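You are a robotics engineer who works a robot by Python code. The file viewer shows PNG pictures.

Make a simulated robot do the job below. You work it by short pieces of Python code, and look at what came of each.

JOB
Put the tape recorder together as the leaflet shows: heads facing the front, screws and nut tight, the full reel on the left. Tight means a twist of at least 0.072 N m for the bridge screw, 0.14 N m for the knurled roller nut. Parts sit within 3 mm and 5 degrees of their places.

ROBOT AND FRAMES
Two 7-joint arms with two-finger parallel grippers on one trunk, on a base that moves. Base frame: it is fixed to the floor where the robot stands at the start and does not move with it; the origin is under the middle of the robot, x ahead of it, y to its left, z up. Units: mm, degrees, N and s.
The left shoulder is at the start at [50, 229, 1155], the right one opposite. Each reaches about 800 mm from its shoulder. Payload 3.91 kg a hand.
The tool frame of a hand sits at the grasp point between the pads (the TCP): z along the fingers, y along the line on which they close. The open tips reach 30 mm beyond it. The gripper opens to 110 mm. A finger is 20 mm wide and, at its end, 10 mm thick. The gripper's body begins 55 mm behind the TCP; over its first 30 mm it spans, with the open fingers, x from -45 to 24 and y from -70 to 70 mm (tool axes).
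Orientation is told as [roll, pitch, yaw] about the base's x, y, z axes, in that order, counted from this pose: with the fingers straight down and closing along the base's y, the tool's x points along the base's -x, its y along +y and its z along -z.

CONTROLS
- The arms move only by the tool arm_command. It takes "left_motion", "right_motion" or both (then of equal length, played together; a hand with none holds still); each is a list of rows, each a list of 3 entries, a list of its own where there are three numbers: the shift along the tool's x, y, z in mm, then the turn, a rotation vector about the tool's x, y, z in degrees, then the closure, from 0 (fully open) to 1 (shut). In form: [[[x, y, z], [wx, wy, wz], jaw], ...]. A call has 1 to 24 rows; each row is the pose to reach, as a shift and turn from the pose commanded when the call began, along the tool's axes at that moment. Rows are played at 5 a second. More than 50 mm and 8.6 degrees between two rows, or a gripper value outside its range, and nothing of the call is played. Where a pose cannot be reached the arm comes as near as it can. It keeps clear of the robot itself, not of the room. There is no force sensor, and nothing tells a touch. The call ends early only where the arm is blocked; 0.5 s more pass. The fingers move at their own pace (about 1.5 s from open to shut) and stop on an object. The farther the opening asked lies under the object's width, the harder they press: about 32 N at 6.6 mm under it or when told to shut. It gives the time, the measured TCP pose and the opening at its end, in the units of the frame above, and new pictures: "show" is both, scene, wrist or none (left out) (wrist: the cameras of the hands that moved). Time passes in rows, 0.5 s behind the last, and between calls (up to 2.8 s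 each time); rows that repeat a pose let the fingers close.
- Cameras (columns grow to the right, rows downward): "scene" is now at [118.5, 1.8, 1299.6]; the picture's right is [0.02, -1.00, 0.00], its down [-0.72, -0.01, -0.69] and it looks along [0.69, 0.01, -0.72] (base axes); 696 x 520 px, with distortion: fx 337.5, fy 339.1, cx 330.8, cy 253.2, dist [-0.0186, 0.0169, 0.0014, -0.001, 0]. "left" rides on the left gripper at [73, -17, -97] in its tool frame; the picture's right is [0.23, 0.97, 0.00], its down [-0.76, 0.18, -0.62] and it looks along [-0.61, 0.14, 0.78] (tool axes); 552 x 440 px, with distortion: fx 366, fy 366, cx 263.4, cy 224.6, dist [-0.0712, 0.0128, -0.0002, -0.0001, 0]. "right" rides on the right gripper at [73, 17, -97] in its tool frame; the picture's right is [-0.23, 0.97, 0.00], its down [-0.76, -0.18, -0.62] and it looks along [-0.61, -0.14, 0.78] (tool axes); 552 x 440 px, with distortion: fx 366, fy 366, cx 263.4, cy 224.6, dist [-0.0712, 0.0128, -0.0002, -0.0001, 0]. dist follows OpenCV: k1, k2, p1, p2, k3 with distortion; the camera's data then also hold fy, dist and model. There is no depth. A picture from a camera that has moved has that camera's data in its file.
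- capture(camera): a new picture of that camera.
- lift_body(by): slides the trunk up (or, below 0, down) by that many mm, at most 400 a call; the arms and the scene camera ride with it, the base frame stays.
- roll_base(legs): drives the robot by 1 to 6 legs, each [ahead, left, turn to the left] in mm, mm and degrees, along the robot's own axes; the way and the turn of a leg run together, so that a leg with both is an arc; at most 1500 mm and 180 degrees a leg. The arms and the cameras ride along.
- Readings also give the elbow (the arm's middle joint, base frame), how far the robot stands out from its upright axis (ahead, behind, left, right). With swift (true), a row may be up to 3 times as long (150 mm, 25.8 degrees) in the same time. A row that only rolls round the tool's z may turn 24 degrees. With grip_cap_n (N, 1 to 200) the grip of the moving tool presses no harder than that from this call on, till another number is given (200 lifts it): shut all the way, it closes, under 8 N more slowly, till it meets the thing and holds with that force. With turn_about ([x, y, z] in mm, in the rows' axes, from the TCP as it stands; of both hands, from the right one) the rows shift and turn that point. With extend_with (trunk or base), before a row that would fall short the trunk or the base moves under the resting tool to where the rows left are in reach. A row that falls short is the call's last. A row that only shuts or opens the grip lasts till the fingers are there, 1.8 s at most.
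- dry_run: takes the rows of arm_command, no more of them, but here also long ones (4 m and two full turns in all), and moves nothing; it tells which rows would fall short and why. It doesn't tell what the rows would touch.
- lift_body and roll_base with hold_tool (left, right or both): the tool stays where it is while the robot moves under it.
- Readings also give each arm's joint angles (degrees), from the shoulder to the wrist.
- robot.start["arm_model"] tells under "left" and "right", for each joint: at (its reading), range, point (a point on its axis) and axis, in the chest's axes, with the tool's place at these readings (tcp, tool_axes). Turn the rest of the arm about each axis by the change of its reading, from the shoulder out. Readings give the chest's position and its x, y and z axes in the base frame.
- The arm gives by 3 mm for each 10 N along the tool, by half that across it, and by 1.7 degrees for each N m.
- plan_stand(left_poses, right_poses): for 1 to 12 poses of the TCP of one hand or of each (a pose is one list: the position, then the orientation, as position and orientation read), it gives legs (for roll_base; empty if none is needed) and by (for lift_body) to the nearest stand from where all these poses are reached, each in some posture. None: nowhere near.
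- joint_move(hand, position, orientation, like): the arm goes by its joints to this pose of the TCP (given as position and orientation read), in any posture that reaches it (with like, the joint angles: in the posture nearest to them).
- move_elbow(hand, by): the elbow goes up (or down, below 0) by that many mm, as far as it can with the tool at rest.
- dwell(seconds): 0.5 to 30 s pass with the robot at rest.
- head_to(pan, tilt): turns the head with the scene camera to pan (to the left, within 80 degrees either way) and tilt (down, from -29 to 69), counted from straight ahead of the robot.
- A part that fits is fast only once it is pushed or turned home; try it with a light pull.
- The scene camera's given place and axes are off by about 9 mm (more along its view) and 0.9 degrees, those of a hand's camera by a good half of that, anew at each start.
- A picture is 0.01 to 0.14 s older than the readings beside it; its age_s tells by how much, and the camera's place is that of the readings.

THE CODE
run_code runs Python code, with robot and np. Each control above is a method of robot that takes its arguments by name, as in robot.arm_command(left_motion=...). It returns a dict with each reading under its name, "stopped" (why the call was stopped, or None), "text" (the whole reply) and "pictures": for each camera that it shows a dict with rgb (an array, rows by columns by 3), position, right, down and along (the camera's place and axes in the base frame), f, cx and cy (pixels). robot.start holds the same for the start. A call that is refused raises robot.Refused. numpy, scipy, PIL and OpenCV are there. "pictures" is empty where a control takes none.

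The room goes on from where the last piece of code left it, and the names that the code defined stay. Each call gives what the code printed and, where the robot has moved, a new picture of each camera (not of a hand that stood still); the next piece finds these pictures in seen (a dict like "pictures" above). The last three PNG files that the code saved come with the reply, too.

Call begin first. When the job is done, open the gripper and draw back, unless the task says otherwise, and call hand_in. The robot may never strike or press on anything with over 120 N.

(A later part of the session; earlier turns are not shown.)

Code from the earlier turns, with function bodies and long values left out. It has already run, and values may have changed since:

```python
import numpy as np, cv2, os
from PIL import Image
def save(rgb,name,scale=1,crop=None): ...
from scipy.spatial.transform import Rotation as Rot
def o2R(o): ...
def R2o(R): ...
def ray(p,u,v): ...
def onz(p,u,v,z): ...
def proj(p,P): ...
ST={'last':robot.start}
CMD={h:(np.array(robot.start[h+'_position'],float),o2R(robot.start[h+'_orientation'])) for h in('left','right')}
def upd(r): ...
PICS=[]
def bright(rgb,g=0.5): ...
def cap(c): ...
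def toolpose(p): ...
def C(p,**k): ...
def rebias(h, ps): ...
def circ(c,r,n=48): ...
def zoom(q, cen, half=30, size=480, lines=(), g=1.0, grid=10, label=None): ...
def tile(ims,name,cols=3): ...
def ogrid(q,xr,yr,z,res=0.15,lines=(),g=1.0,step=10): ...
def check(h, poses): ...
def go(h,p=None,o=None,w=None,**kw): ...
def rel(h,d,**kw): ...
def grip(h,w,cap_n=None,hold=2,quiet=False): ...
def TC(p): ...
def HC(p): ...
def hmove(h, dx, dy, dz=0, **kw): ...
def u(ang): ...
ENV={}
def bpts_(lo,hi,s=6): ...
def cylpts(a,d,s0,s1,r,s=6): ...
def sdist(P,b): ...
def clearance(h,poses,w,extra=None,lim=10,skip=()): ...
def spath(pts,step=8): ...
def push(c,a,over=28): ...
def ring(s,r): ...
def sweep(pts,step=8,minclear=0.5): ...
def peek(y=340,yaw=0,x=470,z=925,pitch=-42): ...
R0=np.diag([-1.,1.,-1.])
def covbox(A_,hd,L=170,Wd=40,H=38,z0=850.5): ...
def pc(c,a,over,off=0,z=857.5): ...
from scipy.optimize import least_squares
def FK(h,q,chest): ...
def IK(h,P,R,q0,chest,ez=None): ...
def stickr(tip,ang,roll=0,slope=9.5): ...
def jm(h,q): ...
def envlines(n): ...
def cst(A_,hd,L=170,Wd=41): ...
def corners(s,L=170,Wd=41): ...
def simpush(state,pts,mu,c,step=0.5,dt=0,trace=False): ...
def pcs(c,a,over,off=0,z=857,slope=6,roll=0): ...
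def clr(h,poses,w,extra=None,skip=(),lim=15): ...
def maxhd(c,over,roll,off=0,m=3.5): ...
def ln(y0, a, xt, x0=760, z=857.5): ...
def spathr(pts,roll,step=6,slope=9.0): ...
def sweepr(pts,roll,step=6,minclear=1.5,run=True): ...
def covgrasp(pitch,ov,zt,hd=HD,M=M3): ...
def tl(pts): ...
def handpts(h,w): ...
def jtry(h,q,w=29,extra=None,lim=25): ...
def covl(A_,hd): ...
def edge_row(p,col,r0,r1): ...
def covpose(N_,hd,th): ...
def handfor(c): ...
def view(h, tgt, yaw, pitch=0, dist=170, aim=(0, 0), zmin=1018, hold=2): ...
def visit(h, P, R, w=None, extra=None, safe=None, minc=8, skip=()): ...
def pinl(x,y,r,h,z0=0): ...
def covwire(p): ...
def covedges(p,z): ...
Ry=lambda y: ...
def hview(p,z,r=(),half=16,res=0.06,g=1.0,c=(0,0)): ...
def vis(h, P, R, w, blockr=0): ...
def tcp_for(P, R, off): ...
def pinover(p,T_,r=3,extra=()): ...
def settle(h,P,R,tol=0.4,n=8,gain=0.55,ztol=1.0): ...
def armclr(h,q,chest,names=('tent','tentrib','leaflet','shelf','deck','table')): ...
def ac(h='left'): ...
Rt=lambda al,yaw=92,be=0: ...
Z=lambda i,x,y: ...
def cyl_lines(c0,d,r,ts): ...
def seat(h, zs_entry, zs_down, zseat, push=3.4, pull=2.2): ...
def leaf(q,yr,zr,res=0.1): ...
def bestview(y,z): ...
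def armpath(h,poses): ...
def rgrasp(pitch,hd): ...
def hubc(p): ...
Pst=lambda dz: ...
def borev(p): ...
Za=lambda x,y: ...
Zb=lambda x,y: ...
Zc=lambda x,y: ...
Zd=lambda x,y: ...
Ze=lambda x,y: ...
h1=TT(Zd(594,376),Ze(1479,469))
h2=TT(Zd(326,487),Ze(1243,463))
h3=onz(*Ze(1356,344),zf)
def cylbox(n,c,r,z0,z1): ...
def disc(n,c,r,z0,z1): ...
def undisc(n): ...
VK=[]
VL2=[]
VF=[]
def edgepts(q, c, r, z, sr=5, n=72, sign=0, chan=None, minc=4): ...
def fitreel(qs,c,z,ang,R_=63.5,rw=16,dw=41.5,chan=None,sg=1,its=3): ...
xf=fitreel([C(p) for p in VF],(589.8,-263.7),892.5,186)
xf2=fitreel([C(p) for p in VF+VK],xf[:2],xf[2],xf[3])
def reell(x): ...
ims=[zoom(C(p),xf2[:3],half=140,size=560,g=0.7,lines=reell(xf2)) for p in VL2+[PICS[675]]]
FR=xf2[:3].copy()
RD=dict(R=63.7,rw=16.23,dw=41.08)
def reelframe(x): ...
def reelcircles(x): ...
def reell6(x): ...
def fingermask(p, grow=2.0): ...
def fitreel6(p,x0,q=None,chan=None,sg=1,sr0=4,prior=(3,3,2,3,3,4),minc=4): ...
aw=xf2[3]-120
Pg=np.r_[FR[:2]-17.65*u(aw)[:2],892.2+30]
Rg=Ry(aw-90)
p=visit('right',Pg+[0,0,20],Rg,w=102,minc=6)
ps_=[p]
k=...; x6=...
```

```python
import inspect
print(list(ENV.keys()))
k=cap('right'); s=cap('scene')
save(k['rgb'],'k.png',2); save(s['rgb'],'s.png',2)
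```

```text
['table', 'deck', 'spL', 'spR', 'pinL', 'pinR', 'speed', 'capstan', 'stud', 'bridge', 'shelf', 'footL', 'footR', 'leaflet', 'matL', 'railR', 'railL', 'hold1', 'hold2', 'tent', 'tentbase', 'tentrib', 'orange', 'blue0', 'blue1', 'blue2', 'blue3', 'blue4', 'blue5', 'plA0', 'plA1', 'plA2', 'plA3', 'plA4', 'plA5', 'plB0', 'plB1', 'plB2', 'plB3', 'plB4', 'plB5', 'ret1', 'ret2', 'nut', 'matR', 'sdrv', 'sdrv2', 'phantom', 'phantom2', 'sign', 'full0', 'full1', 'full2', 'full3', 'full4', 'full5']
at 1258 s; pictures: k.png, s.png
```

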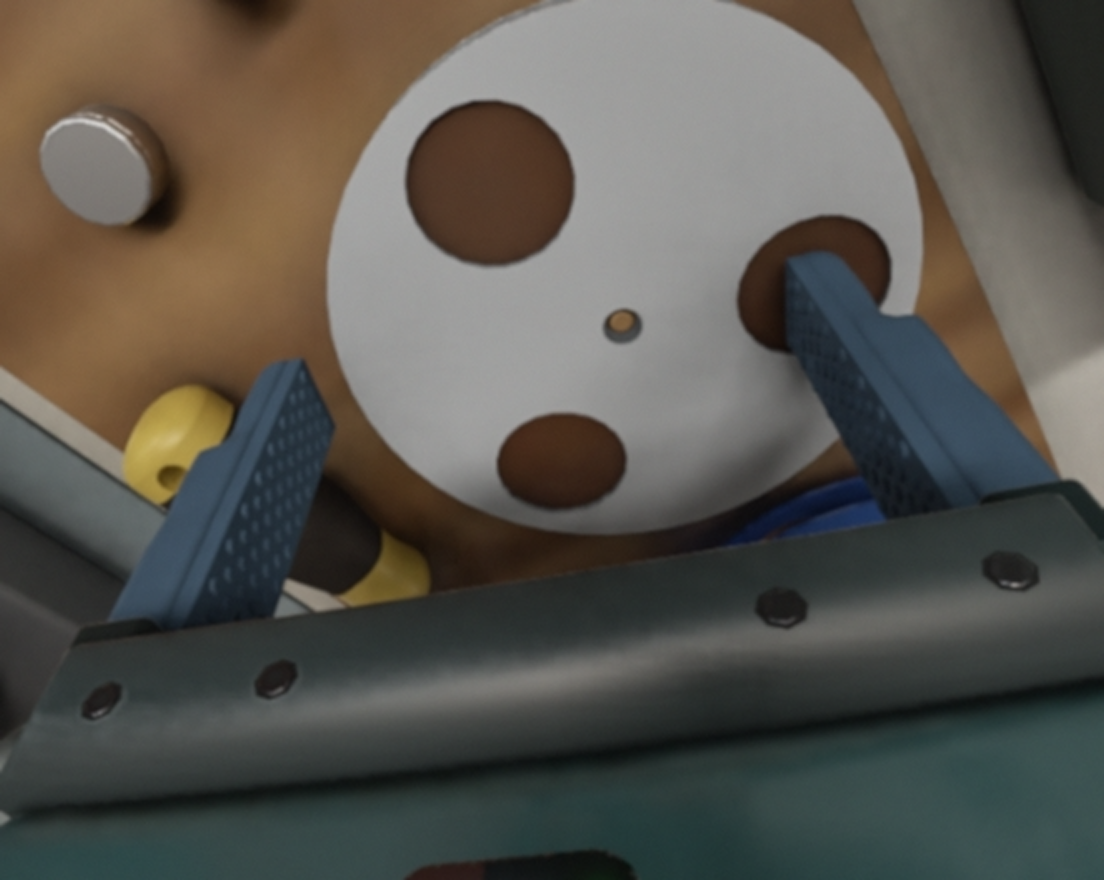

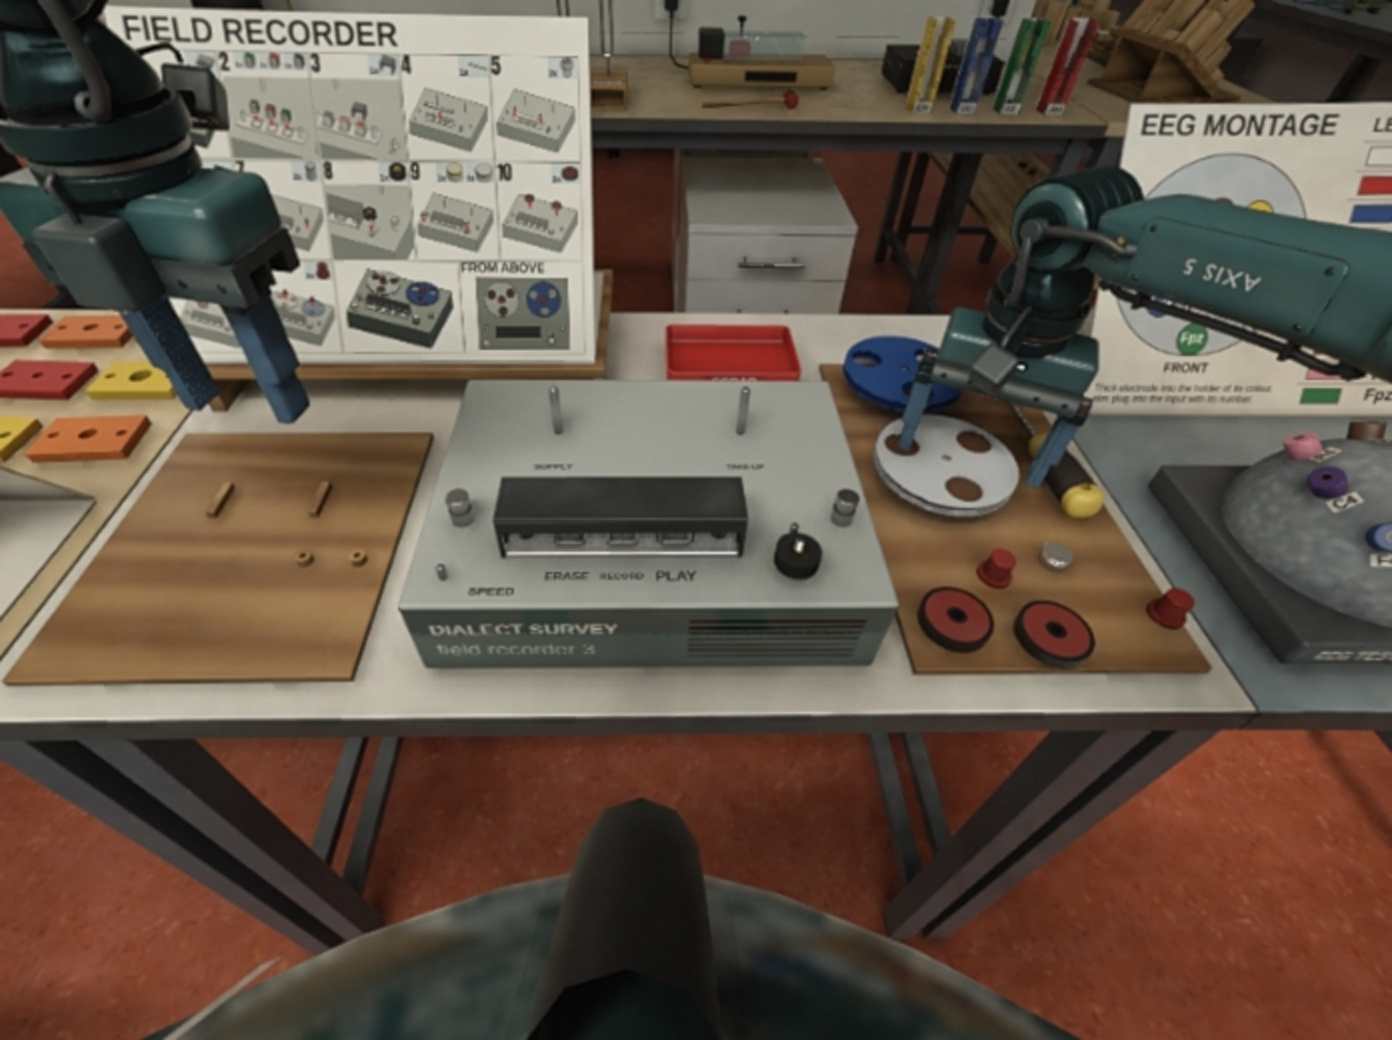

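```python
x=np.array([0.1,17.37,-33.06,0,0,90]);ks=[]
for z in [925.2,924.2,923.2,922.4,921.6]:
    go('right',[Pg[0],Pg[1],z],hold=1,quiet=True,chk=False,step=4);k=cap('right');ks.append(k)
    x,res,n=fitreel6(k,x);print(z,np.round(toolpose(k)[0],1),np.round(x,2),res,n)
    if np.hypot(x[3],x[4])>1.6: print('tilted');break
tile([zoom(HC(k),[0,45,-31],half=70,size=500,lines=reell6(x)) for k in (ks[0],ks[-1])],'a.png',2)
```

```text
925.2 [ 581.2 -278.8  924.7] [  0.14  17.34 -32.25   0.12  -0.19  90.01] 0.1 203
924.2 [ 581.2 -278.8  924.6] [  0.08  17.31 -32.08   0.1   -0.19  90.01] 0.09 203
923.2 [ 583.2 -278.8  924.7] [  0.07  17.31 -30.99   0.17  -0.21  90.02] 0.09 202
922.4 [ 582.1 -278.9  923. ] [  0.15  17.25 -30.36   0.11  -0.25  90.02] 0.09 193
921.6 [ 582.2 -278.7  922.7] [  0.13  17.28 -29.54  -1.25  -0.26  90.  ] 0.09 188
at 1261 s; pictures: scene, right, a.png
```

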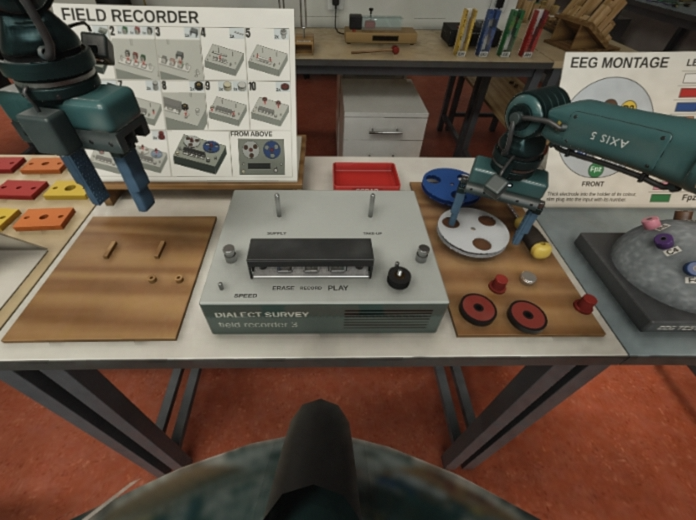

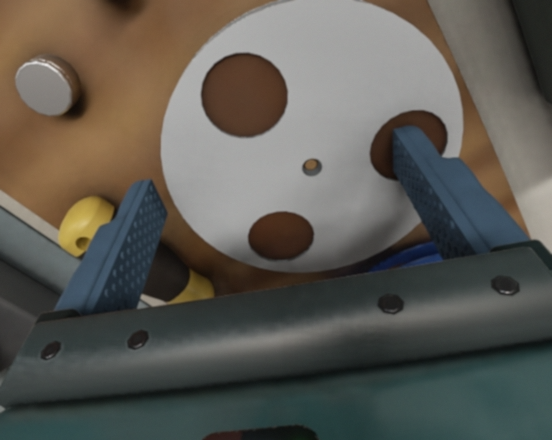

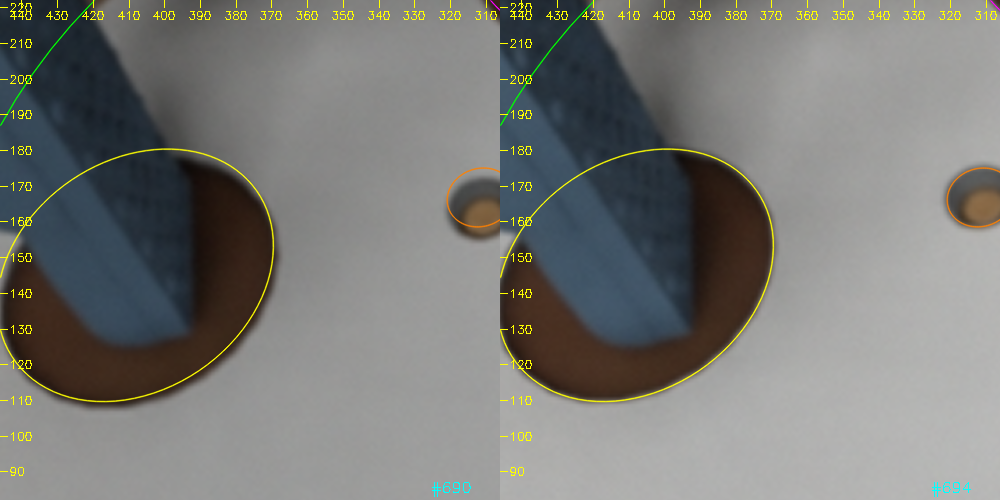

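```python
def tips(w):
    return [np.array([[-10,s*w/2,-30],[10,s*w/2,-30],[10,s*(w/2+10),-30],[-10,s*(w/2+10),-30],[-10,s*w/2,-30]]) for s in (1,-1)]
k0=ks[-1]
grip('right',88,8,hold=4);k=cap('right');x2,res,n=fitreel6(k,x);print(k['open'],np.round(toolpose(k)[0],1),np.round(x2,2),res,n)
tile([zoom(HC(k0),[0,51,-30],half=45,size=500,lines=tips(k0['open'])),zoom(HC(k0),[0,-51,-30],half=45,size=500,lines=tips(k0['open'])),
      zoom(HC(k),[0,46,-30],half=45,size=500,lines=tips(k['open'])),zoom(HC(k),[0,-46,-30],half=45,size=500,lines=tips(k['open']))],'a.png',2)
```

```text
right pos [ 581.3 -279.4  922.3] ori [  0.2  -0.2 -24.2] open 88.3 err [-1.28 -0.    0.7 ] t 1262.6 stopped None
88.3 [ 581.7 -279.8  922.4] [ -0.04  18.95 -29.88  -0.96  -0.16  89.82] 0.09 175
at 1263 s; pictures: scene, right, a.png
```

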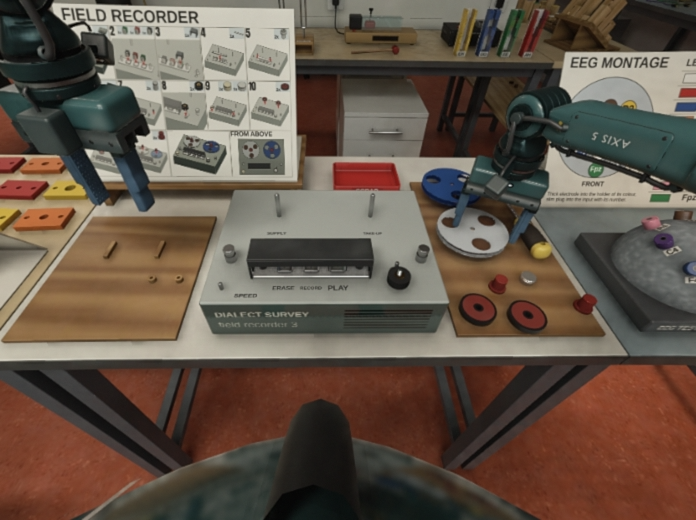

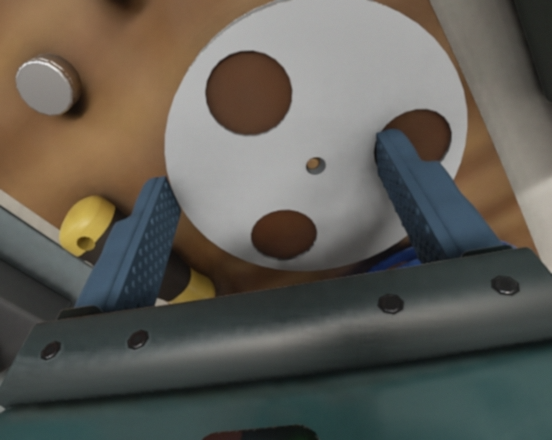

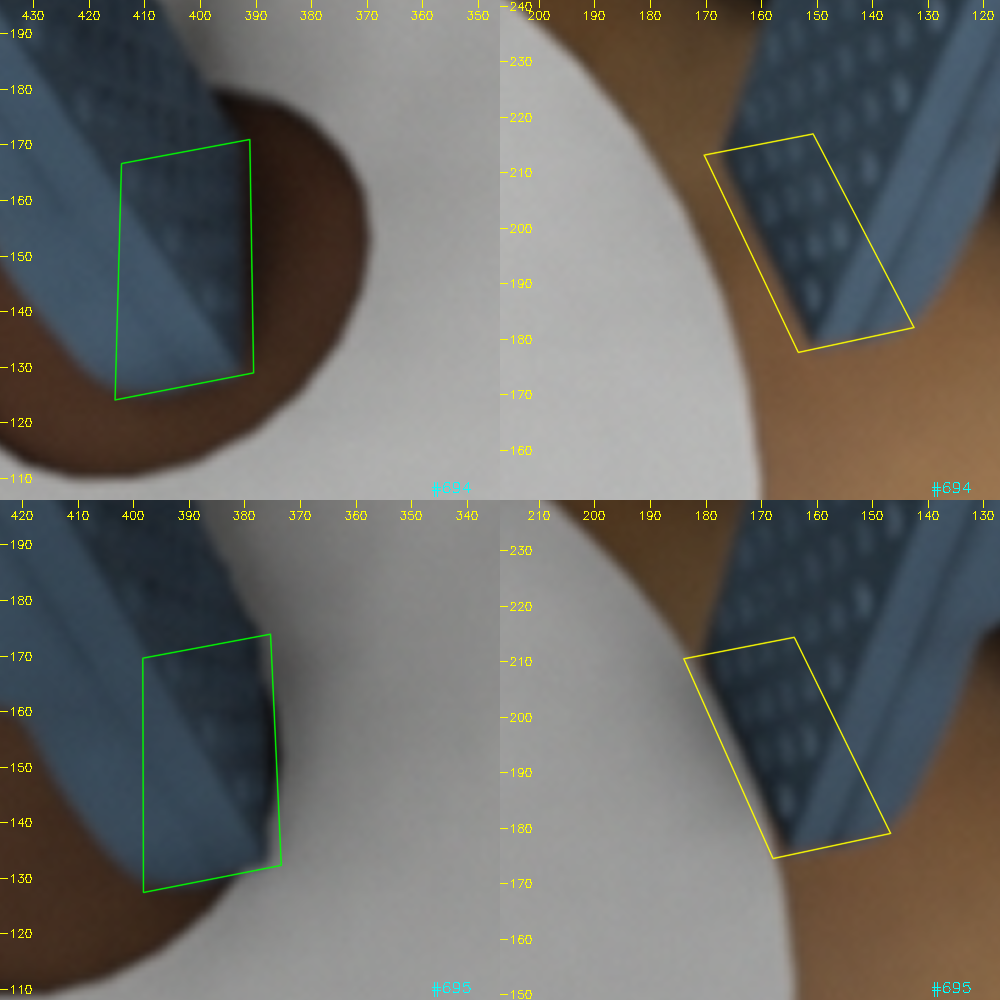

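```python
grip('right',104,hold=1,quiet=True)
go('right',[Pg[0],Pg[1],940],w=110,hold=2,quiet=True,chk=False,step=6)
k=cap('right');x,res,n=fitreel6(k,[0.1,18.5,-47,0,0,90]);a,R=toolpose(k);print(k['open'],a,x,res,n)
print('reel centre',a+R@R0.T@x[:3])
for yaw in (0,-24,-60,-90,-120,-150,-180):
    P=np.r_[np.array(FR[:2])+42.5*u(yaw)[:2],909]
    print(yaw,P,check('right',[(P+[0,0,20],Ry(yaw),0),(P,Ry(yaw),0)])[0] if abs(yaw)<100 else '',end=' ')
    clearance('right',[(P,Ry(yaw),0)],110,lim=25,skip=['full%d'%i for i in range(6)])
```

```text
109.9 [ 583.66 -278.94  939.67] [ -0.32  18.24 -46.94  -0.02  -0.56  90.14] 0.09 203
reel centre [ 590.7  -262.    892.76]
0 [ 632.29 -263.29  909.  ] True clearance (mm, step of 1): [(('finger', 'matR'), (21.4, 0))]
-24 [ 628.62 -280.57  909.  ] True clearance (mm, step of 1): [(('finger', 'blue0'), (10.4, 0)), (('finger', 'blue5'), (10.4, 0)), (('finger', 'sdrv'), (19.8, 0)), (('finger', 'blue4'), (21.3, 0)), (('finger', 'matR'), (21.4, 0))]
-60 [ 611.04 -300.09  909.  ] True clearance (mm, step of 1): [(('finger', 'blue1'), (-2.8, 0)), (('finger', 'blue0'), (-1.8, 0)), (('finger', 'blue5'), (15.6, 0)), (('finger', 'matR'), (21.4, 0)), (('finger', 'blue2'), (22.7, 0)), (('finger', 'sdrv'), (24.5, 0))]
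-90 [ 589.79 -305.79  909.  ] True clearance (mm, step of 1): [(('finger', 'blue1'), (18.9, 0)), (('finger', 'matR'), (21.4, 0)), (('finger', 'blue0'), (23.9, 0)), (('finger', 'nut'), (23.9, 0))]
-120 [ 568.54 -300.09  909.  ]  clearance (mm, step of 1): [(('finger', 'ret1'), (14.3, 0)), (('finger', 'matR'), (21.4, 0)), (('finger', 'sdrv'), (22.4, 0))]
-150 [ 552.99 -284.54  909.  ]  clearance (mm, step of 1): [(('finger', 'sdrv'), (19.2, 0)), (('finger', 'matR'), (21.4, 0))]
-180 [ 547.29 -263.29  909.  ]  clearance (mm, step of 1): [(('finger', 'matR'), (21.4, 0))]
at 1265 s; pictures: scene, right
```

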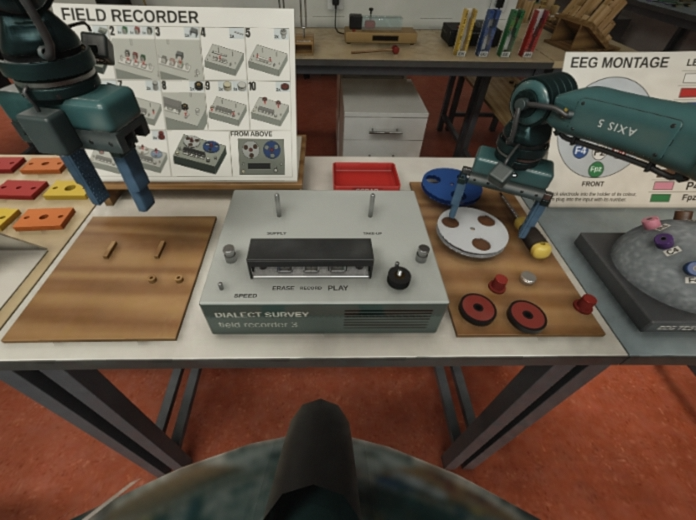

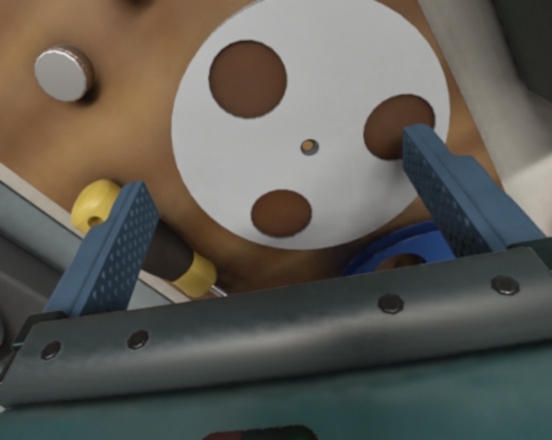

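```python
FRc=np.array([590.4,-262.4,892.5])
Pg=np.r_[FRc[:2]+[45,0],908.5];Rg=Ry(0)
k=visit('right',Pg+[0,0,20],Rg,w=110,skip=['full%d'%i for i in range(6)],minc=5)
x,res,n=fitreel6(k,[-45,0,-36,0,0,65.9]);a,R=toolpose(k);print(k['open'],a,R2o(R),x,res,n)
save(zoom(HC(k),[270,150],half=230,size=920,lines=reell6(x)+tips(110)),'a.png')
```

```text
109.9 [ 634.22 -260.23  928.74] [-0.02  0.17  0.13] [-44.7   -1.09 -36.22   0.1   -0.56  65.93] 0.01 158
at 1266 s; pictures: scene, right, a.png
```

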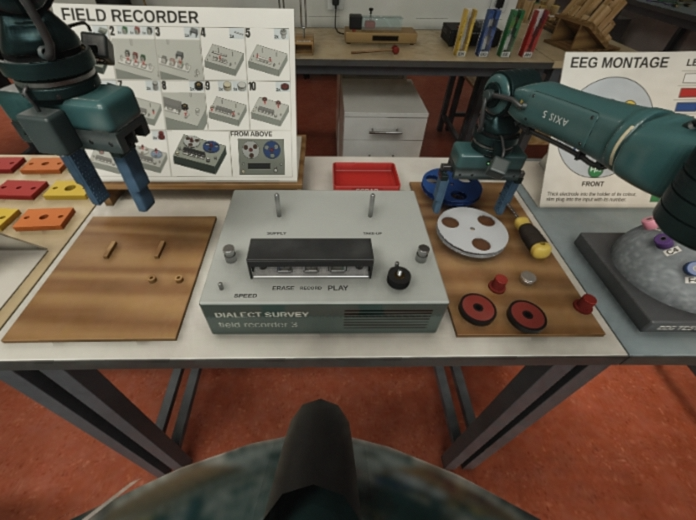

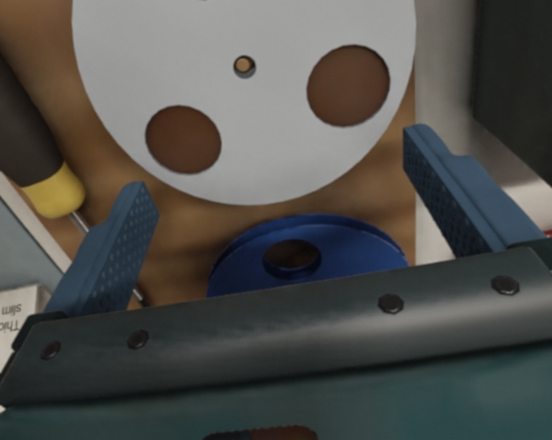

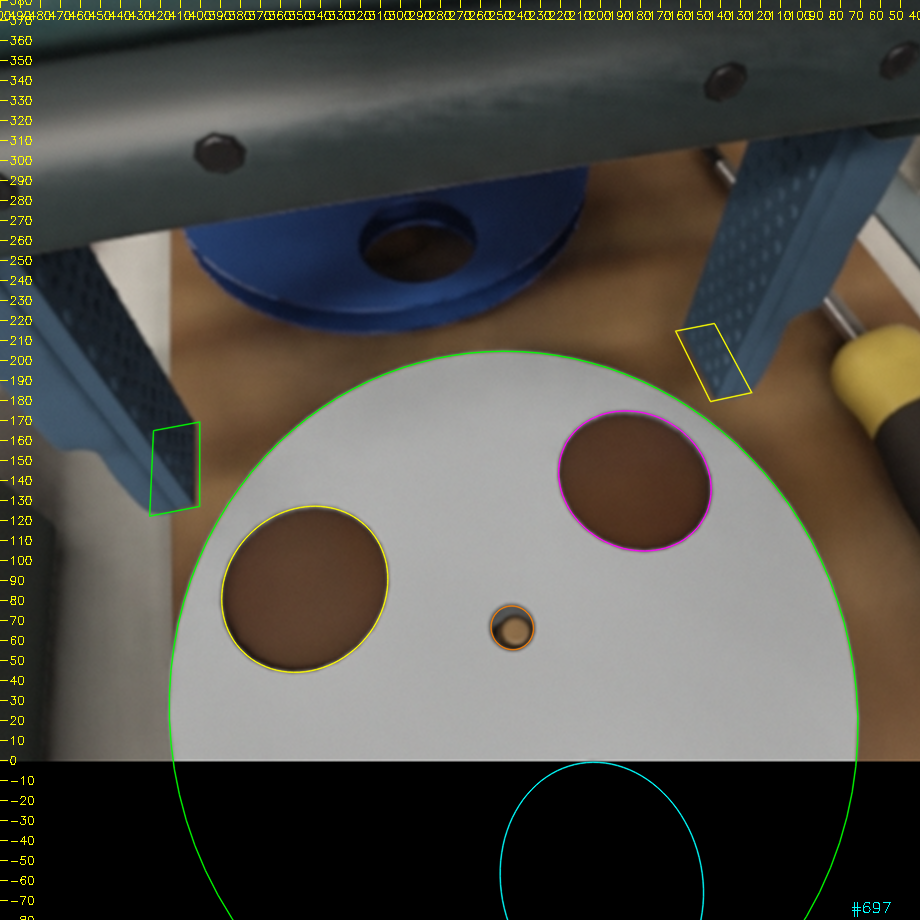

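```python
hmove('right',0.8,-1.1,hold=1,quiet=True,chk=False)
for z in [924,921,916,912,908.5]:
    go('right',np.r_[CMD['right'][0][:2],z],hold=1,quiet=True,chk=False,step=4);k=cap('right')
    x0=x.copy();x0[2]=892.4-toolpose(k)[0][2]
    x,res,n=fitreel6(k,x0);print(z,np.round(toolpose(k)[0],1),np.round(x,2),res,n)
    if np.hypot(x[3],x[4]+0.5)>1.2: print('tilted');break
save(zoom(HC(k),[270,150],half=230,size=920,lines=reell6(x)+tips(110)),'a.png')
```

```text
924 [ 636.4 -262.6  923.7] [-46.57   1.12 -31.71   0.13  -0.51  66.12] 0.09 155
921 [ 636.3 -262.9  921.5] [-46.51   1.03 -29.06   0.12  -0.48  66.07] 0.01 151
916 [ 635.9 -263.4  916.3] [-45.71   0.72 -23.62   0.12  -0.41  66.04] 0.09 149
912 [ 636.  -263.5  912.4] [-46.4    1.04 -19.91   0.13  -0.46  66.07] 0.03 143
908.5 [ 636.1 -264.   908. ] [-46.17   0.39 -15.85   0.17  -0.5   66.09] 0.03 138
at 1270 s; pictures: scene, right, a.png
```

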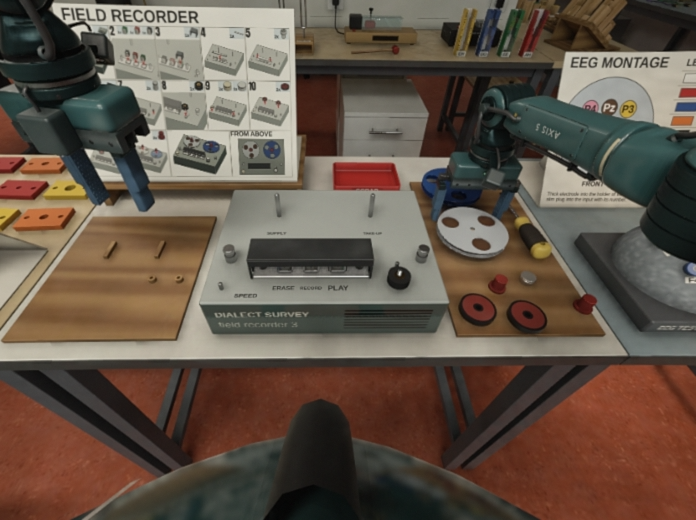

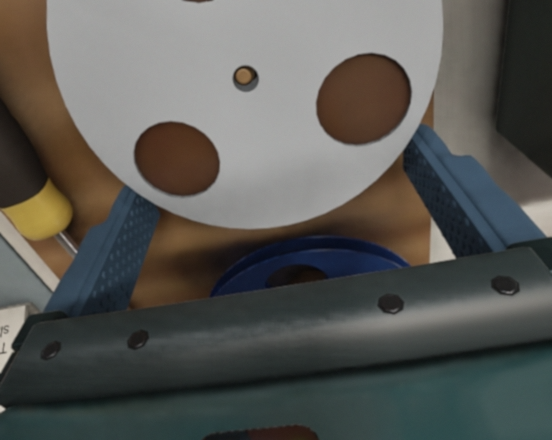

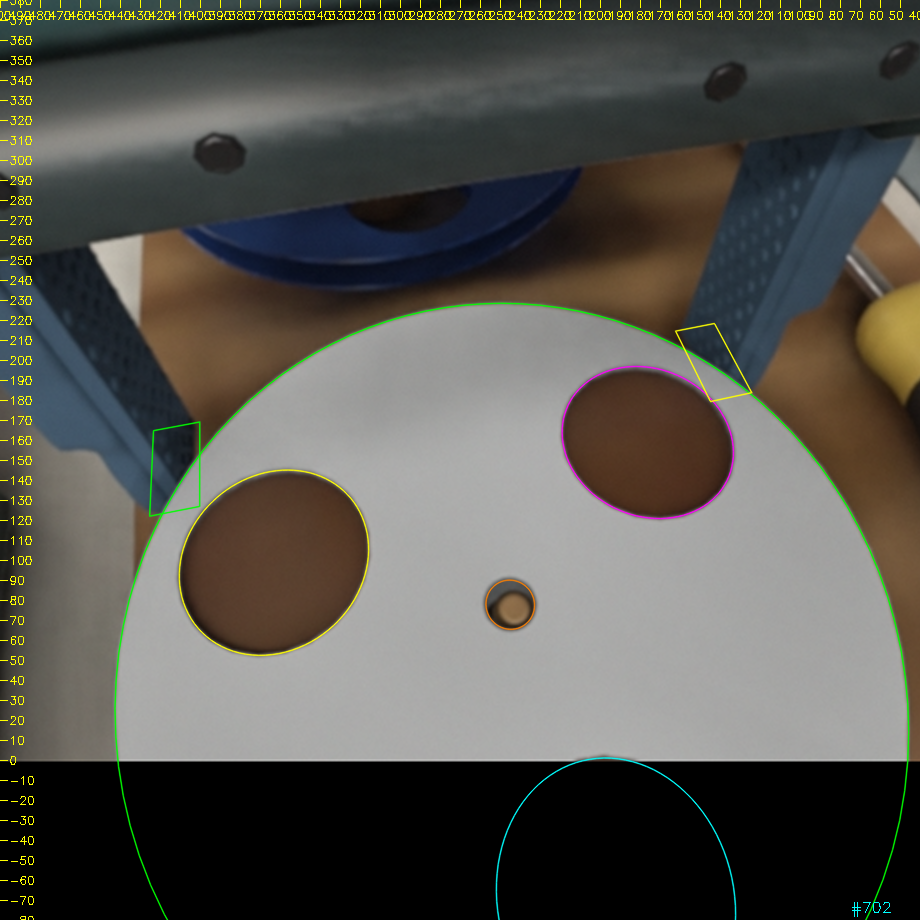

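```python
ks=[]
for i in range(7):
    hmove('right',-1.0,0.3*x[1],hold=1,quiet=True,chk=False);k=cap('right');ks.append(k);xo=x.copy()
    x,res,n=fitreel6(k,x);print(np.round(CMD['right'][0],1),np.round(toolpose(k)[0],1),np.round(x,2),res,n)
    if x[0]>-42.2: break
tile([zoom(HC(k),[-43,0,-16],half=25,size=300) for k in ks],'a.png',4)
```

```text
[ 635.2 -263.4  908.5] [ 634.4 -262.8  907.7] [-45.09   0.58 -15.53   0.14  -0.48  66.13] 0.01 136
[ 634.2 -263.2  908.5] [ 634.  -262.8  907.9] [-44.08   0.26 -15.64   0.13  -0.51  66.05] 0.08 136
[ 633.2 -263.1  908.5] [ 632.3 -262.3  908.4] [-43.15   0.41 -15.68   0.14  -0.53  66.1 ] 0.09 137
[ 632.2 -263.   908.5] [ 631.9 -263.3  907.7] [-42.2    0.58 -15.72   0.14  -0.5   66.11] 0.02 140
at 1272 s; pictures: scene, right, a.png
```

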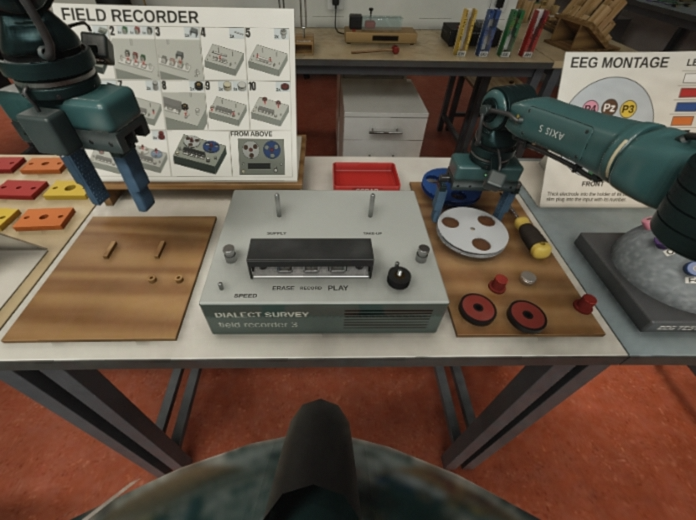

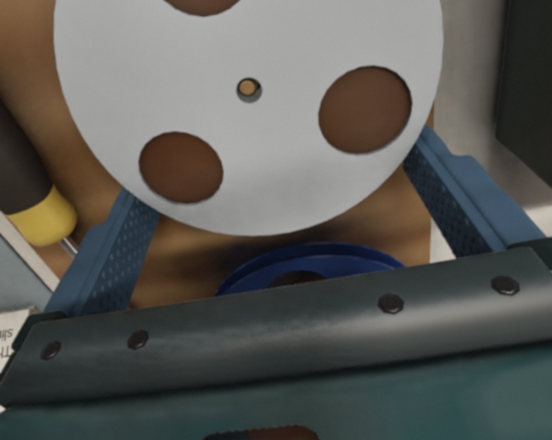

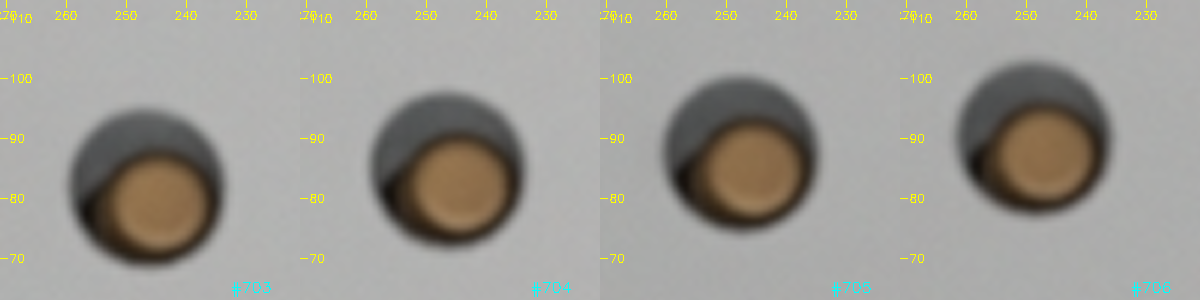

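```python
hmove('right',-0.7,0.2,hold=1,quiet=True,chk=False);k=cap('right');ks=[k]
x,res,n=fitreel6(k,x);print('before',k['open'],np.round(toolpose(k)[0],1),np.round(x,2),res,n)
grip('right',101,10,hold=4,quiet=True);k=cap('right');ks.append(k)
x,res,n=fitreel6(k,x);print('closed',k['open'],np.round(toolpose(k)[0],1),np.round(x,2),res,n)
grip('right',101,10,hold=8,quiet=True);k=cap('right');ks.append(k)
x,res,n=fitreel6(k,x);print('later',k['open'],np.round(toolpose(k)[0],1),np.round(x,2),res,n)
tile([zoom(HC(k),[-43,0,-16],half=25,size=300) for k in ks],'a.png',4)
```

```text
before 109.9 [ 631.7 -262.2  908. ] [-42.28  -0.32 -15.86   0.16  -0.5   66.09] 0.1 141
closed 104.6 [ 632.4 -262.7  907.6] [-44.05   0.48 -15.77   0.08  -0.35  68.05] 0.08 135
later 104.6 [ 632.4 -262.7  907.6] [-44.06   0.48 -15.74   0.11  -0.32  68.05] 0.01 135
at 1276 s; pictures: scene, right, a.png
```

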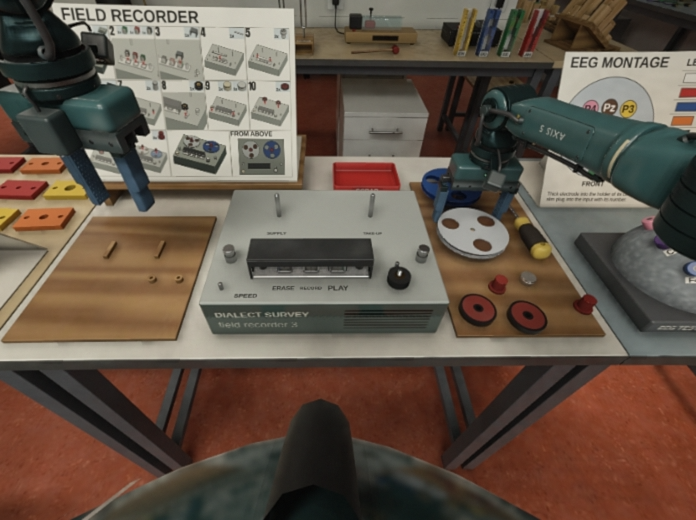

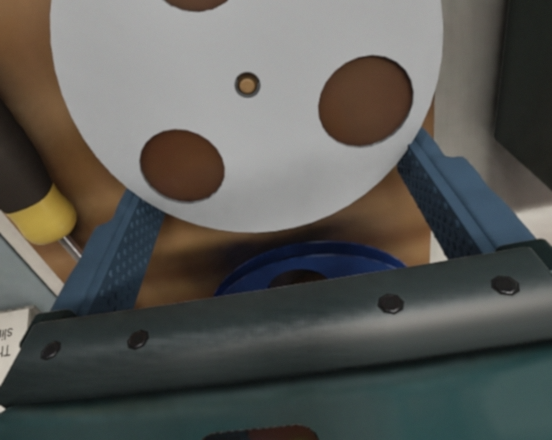

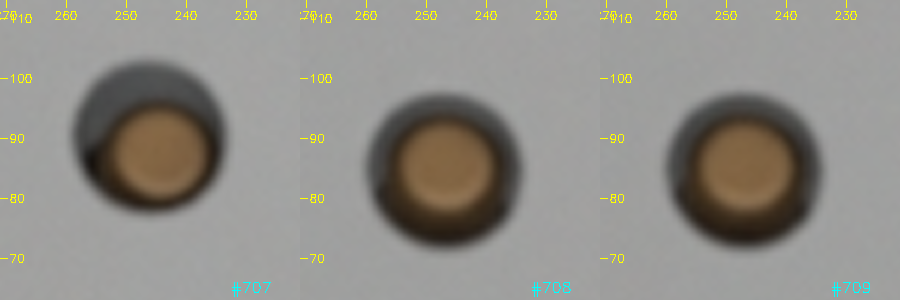

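```python
ks=[ks[-1]]
for i in range(3):
    hmove('right',0.6,0,hold=3,quiet=True,chk=False);k=cap('right');ks.append(k)
    x,res,n=fitreel6(k,x);print(k['open'],np.round(CMD['right'][0],1),np.round(toolpose(k)[0],1),np.round(x,2),res,n)
tile([zoom(HC(k),[-43,0,-16],half=25,size=300) for k in ks],'a.png',4)
```

```text
102.8 [ 632.1 -262.8  908.5] [ 632.6 -262.3  908. ] [-45.39   0.63 -15.61   0.16  -0.25  69.42] 0.01 135
102.2 [ 632.7 -262.8  908.5] [ 632.6 -261.8  908.3] [-45.81   0.73 -15.55   0.23  -0.18  69.9 ] 0.01 136
101.9 [ 633.3 -262.8  908.5] [ 632.6 -261.8  908.3] [-45.85   0.74 -15.54   0.25  -0.19  69.95] 0.0 135
at 1279 s; pictures: scene, a.png
```

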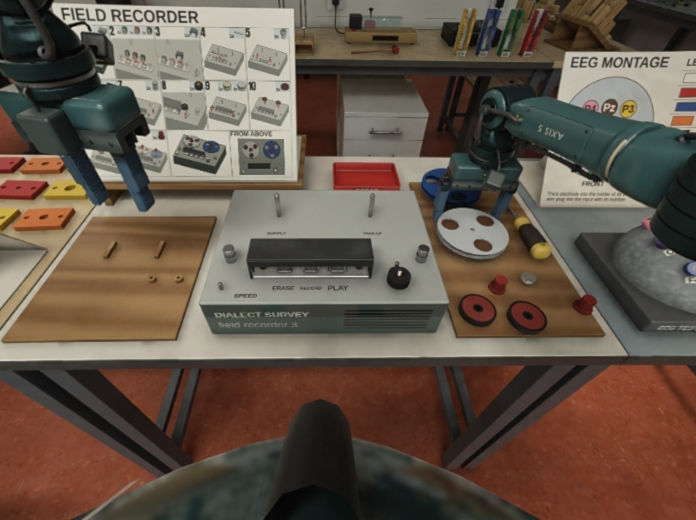

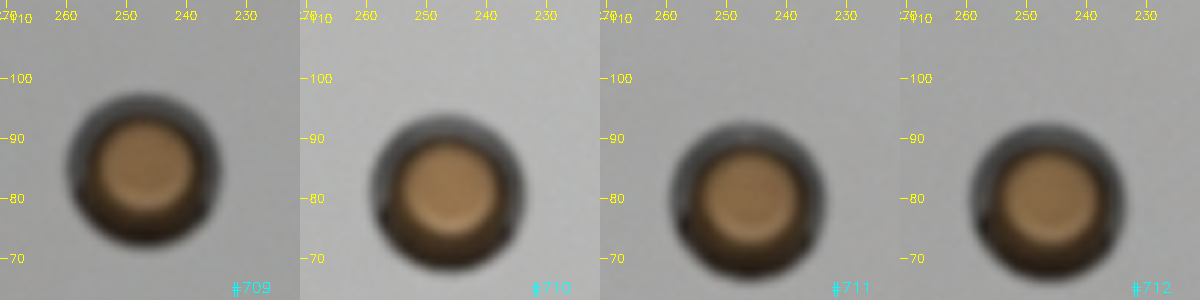

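```python
grip('right',110,200,hold=2,quiet=True)
rel('right',[3,0,0],hold=1,quiet=True,chk=False)
rel('right',[0,0,30],hold=1,quiet=True,chk=False,step=8)
k=cap('right');x,res,n=fitreel6(k,[-49,0.7,-45.5,0,0,70]);a,R=toolpose(k);print(x,res,'centre',a+R@R0.T@x[:3])
go('right',[560,-300,1060],w=60,hold=1)
r=robot.head_to(pan=-25,tilt=66);s1=r['pictures']['scene'];save(s1['rgb'],'a.png',2)
```

```text
[-48.9    0.46 -44.26   0.25  -0.15  69.99] 0.09 centre [ 587.47 -260.63  893.06]
right pos [ 559.  -298.  1060.5] ori [-0.1 -0.1  0.2] open 59.8 err [-1.   2.   0.5] t 1282.5 stopped None
at 1284 s; pictures: scene, right, a.png
```

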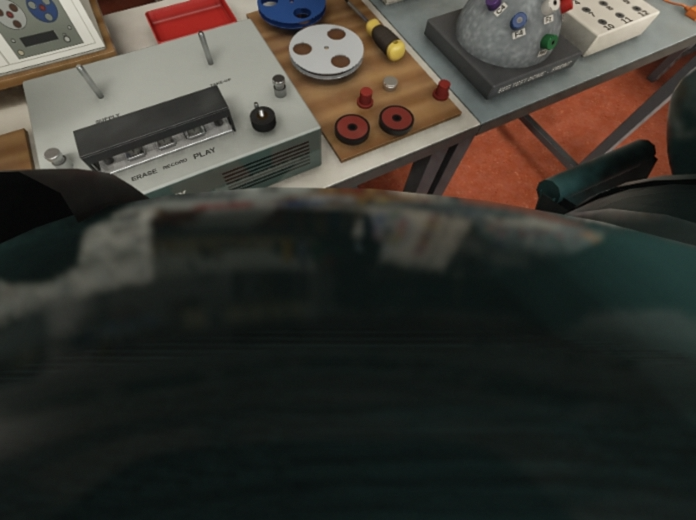

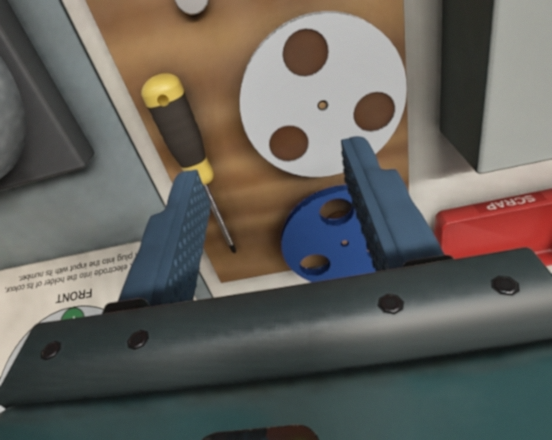

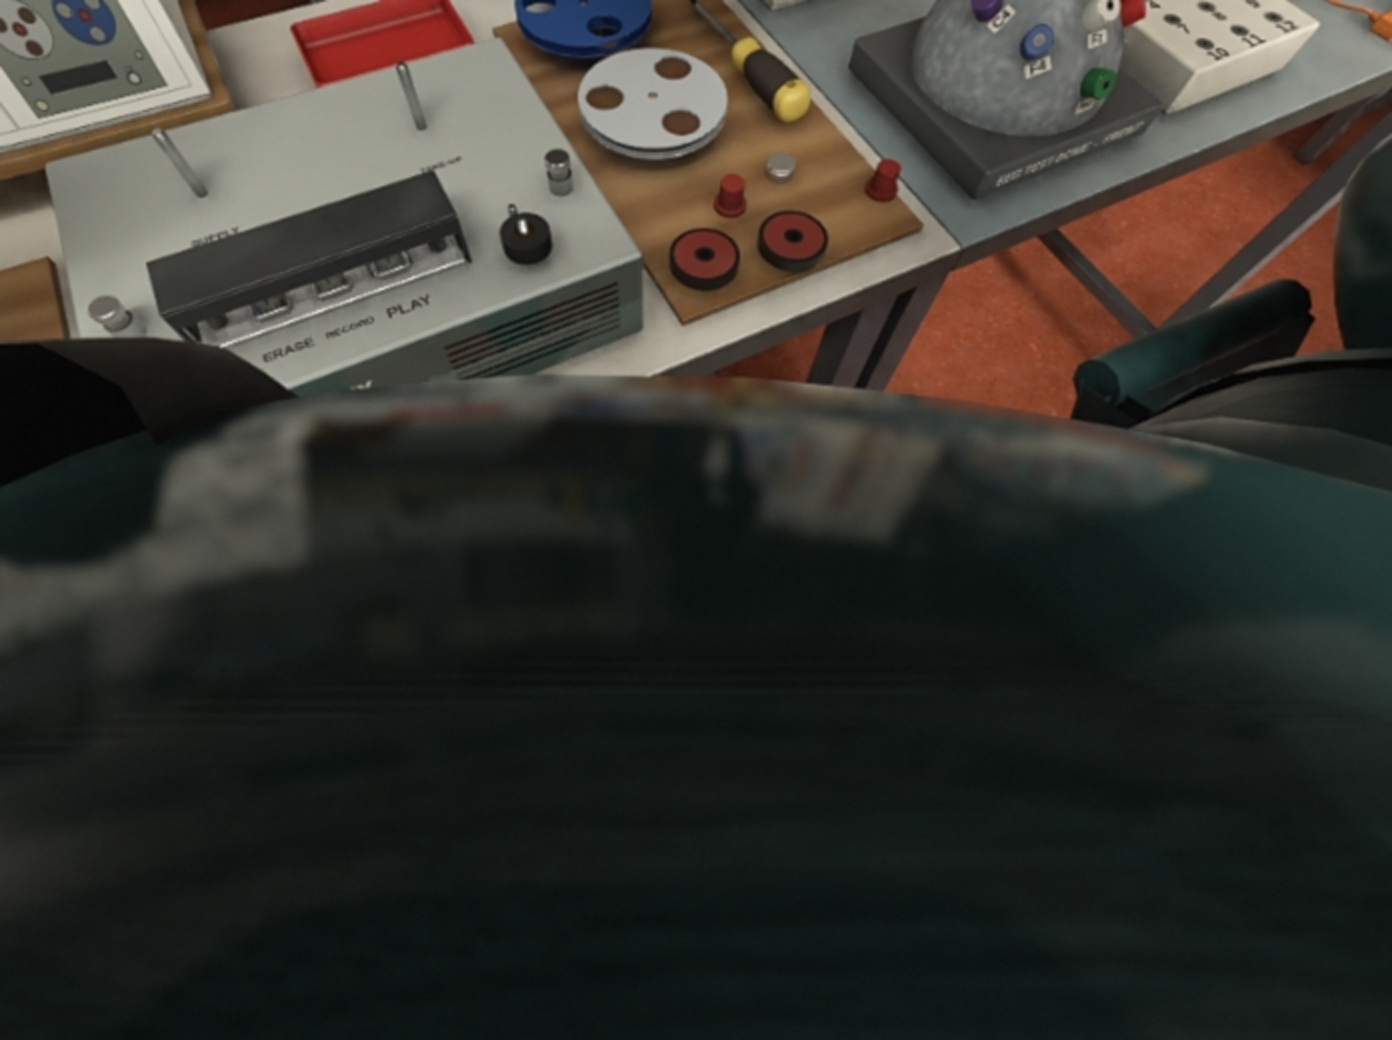

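```python
upd(robot.head_to(pan=0,tilt=46))
P=np.array([330,-330,1060.]);R=o2R([0,25,-200])
k1=visit('right',P,R,w=110,minc=15);print(C(k1)['position'],C(k1)['along'])
save(k1['rgb'][::-1,::-1],'a.png',2)
```

```text
[ 351.36 -351.67 1191.84] [-0.16  0.2  -0.97]
at 1292 s; pictures: scene, right, a.png
```

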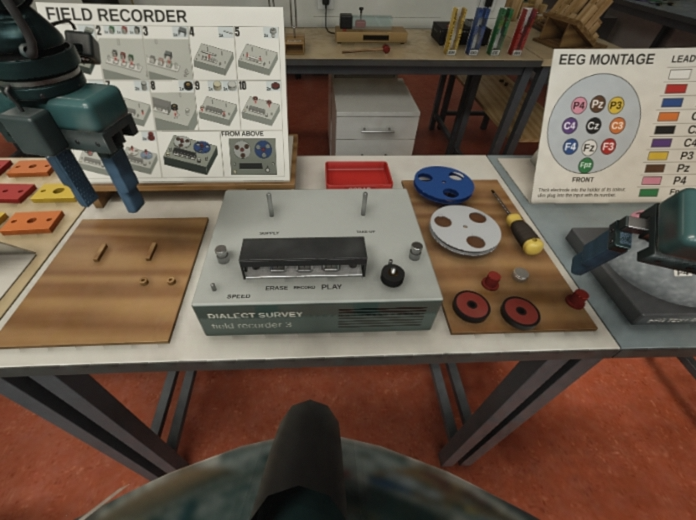

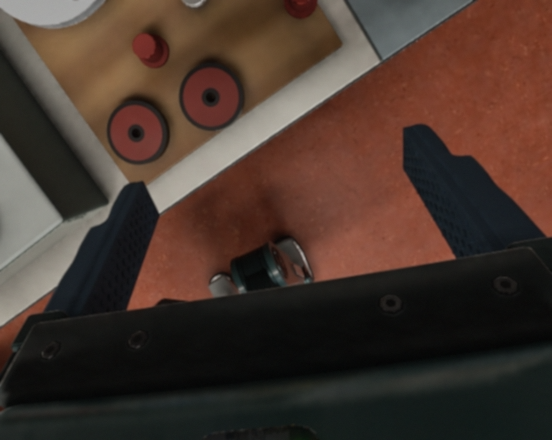

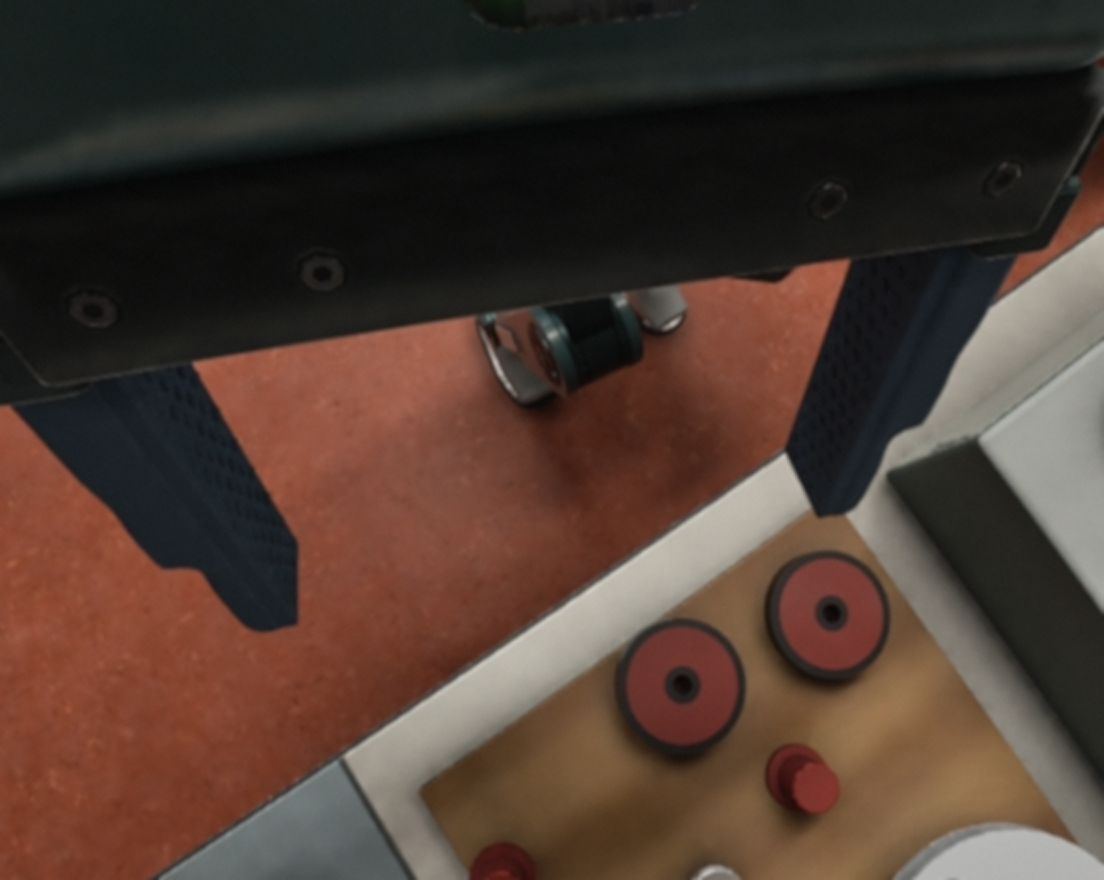

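```python
q=C(k1)
for nm,uv,z in (('wheel R',(290,238),60),('wheel mid',(258,252),70),('wheel L',(215,277),60),('edge1',(380,60),850.5),('edge2',(160,213),850.5)): print(nm,onz(q,*uv,z))
s=cap('scene');qs=C(s)
for nm,uv,z in (('legR foot',(443,466),0),('legR foot2',(472,467),0),('legR top',(538,358),800),('legR top2',(590,358),800),('legL top',(70,376),800),('legL foot',(178,468),0),('rail',(435,368),100),('rail',(447,445),100)): print(nm,onz(qs,*uv,z))
P=np.array([300,-330,1060.]);R=o2R([0,0,-215])
k2=visit('right',P,R,w=110,minc=15);print(C(k2)['position'],C(k2)['along'])
save(k2['rgb'],'a.png',2)
save(bright(s['rgb'],0.6),'b.png',2,crop=(300,300,696,520))
```

```text
wheel R [  82.71 -168.92   60.  ]
wheel mid [ 97.23 -57.33  70.  ]
wheel L [ 93.54 118.17  60.  ]
edge1 [ 367.26 -445.57  850.5 ]
edge2 [ 357.3  -199.58  850.5 ]
legR foot [ 391.38 -376.31    0.  ]
legR foot2 [ 388.52 -472.78    0.  ]
legR top [ 372.31 -331.86  800.  ]
legR top2 [ 372.51 -415.34  800.  ]
legL top [343.34 400.4  800.  ]
legL foot [386.39 509.01   0.  ]
rail [ 686.31 -389.85  100.  ]
rail [ 428.4  -373.64  100.  ]
[ 357.14 -386.92 1166.87] [-0.42  0.46 -0.78]
at 1293 s; pictures: scene, right, a.png, b.png
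```

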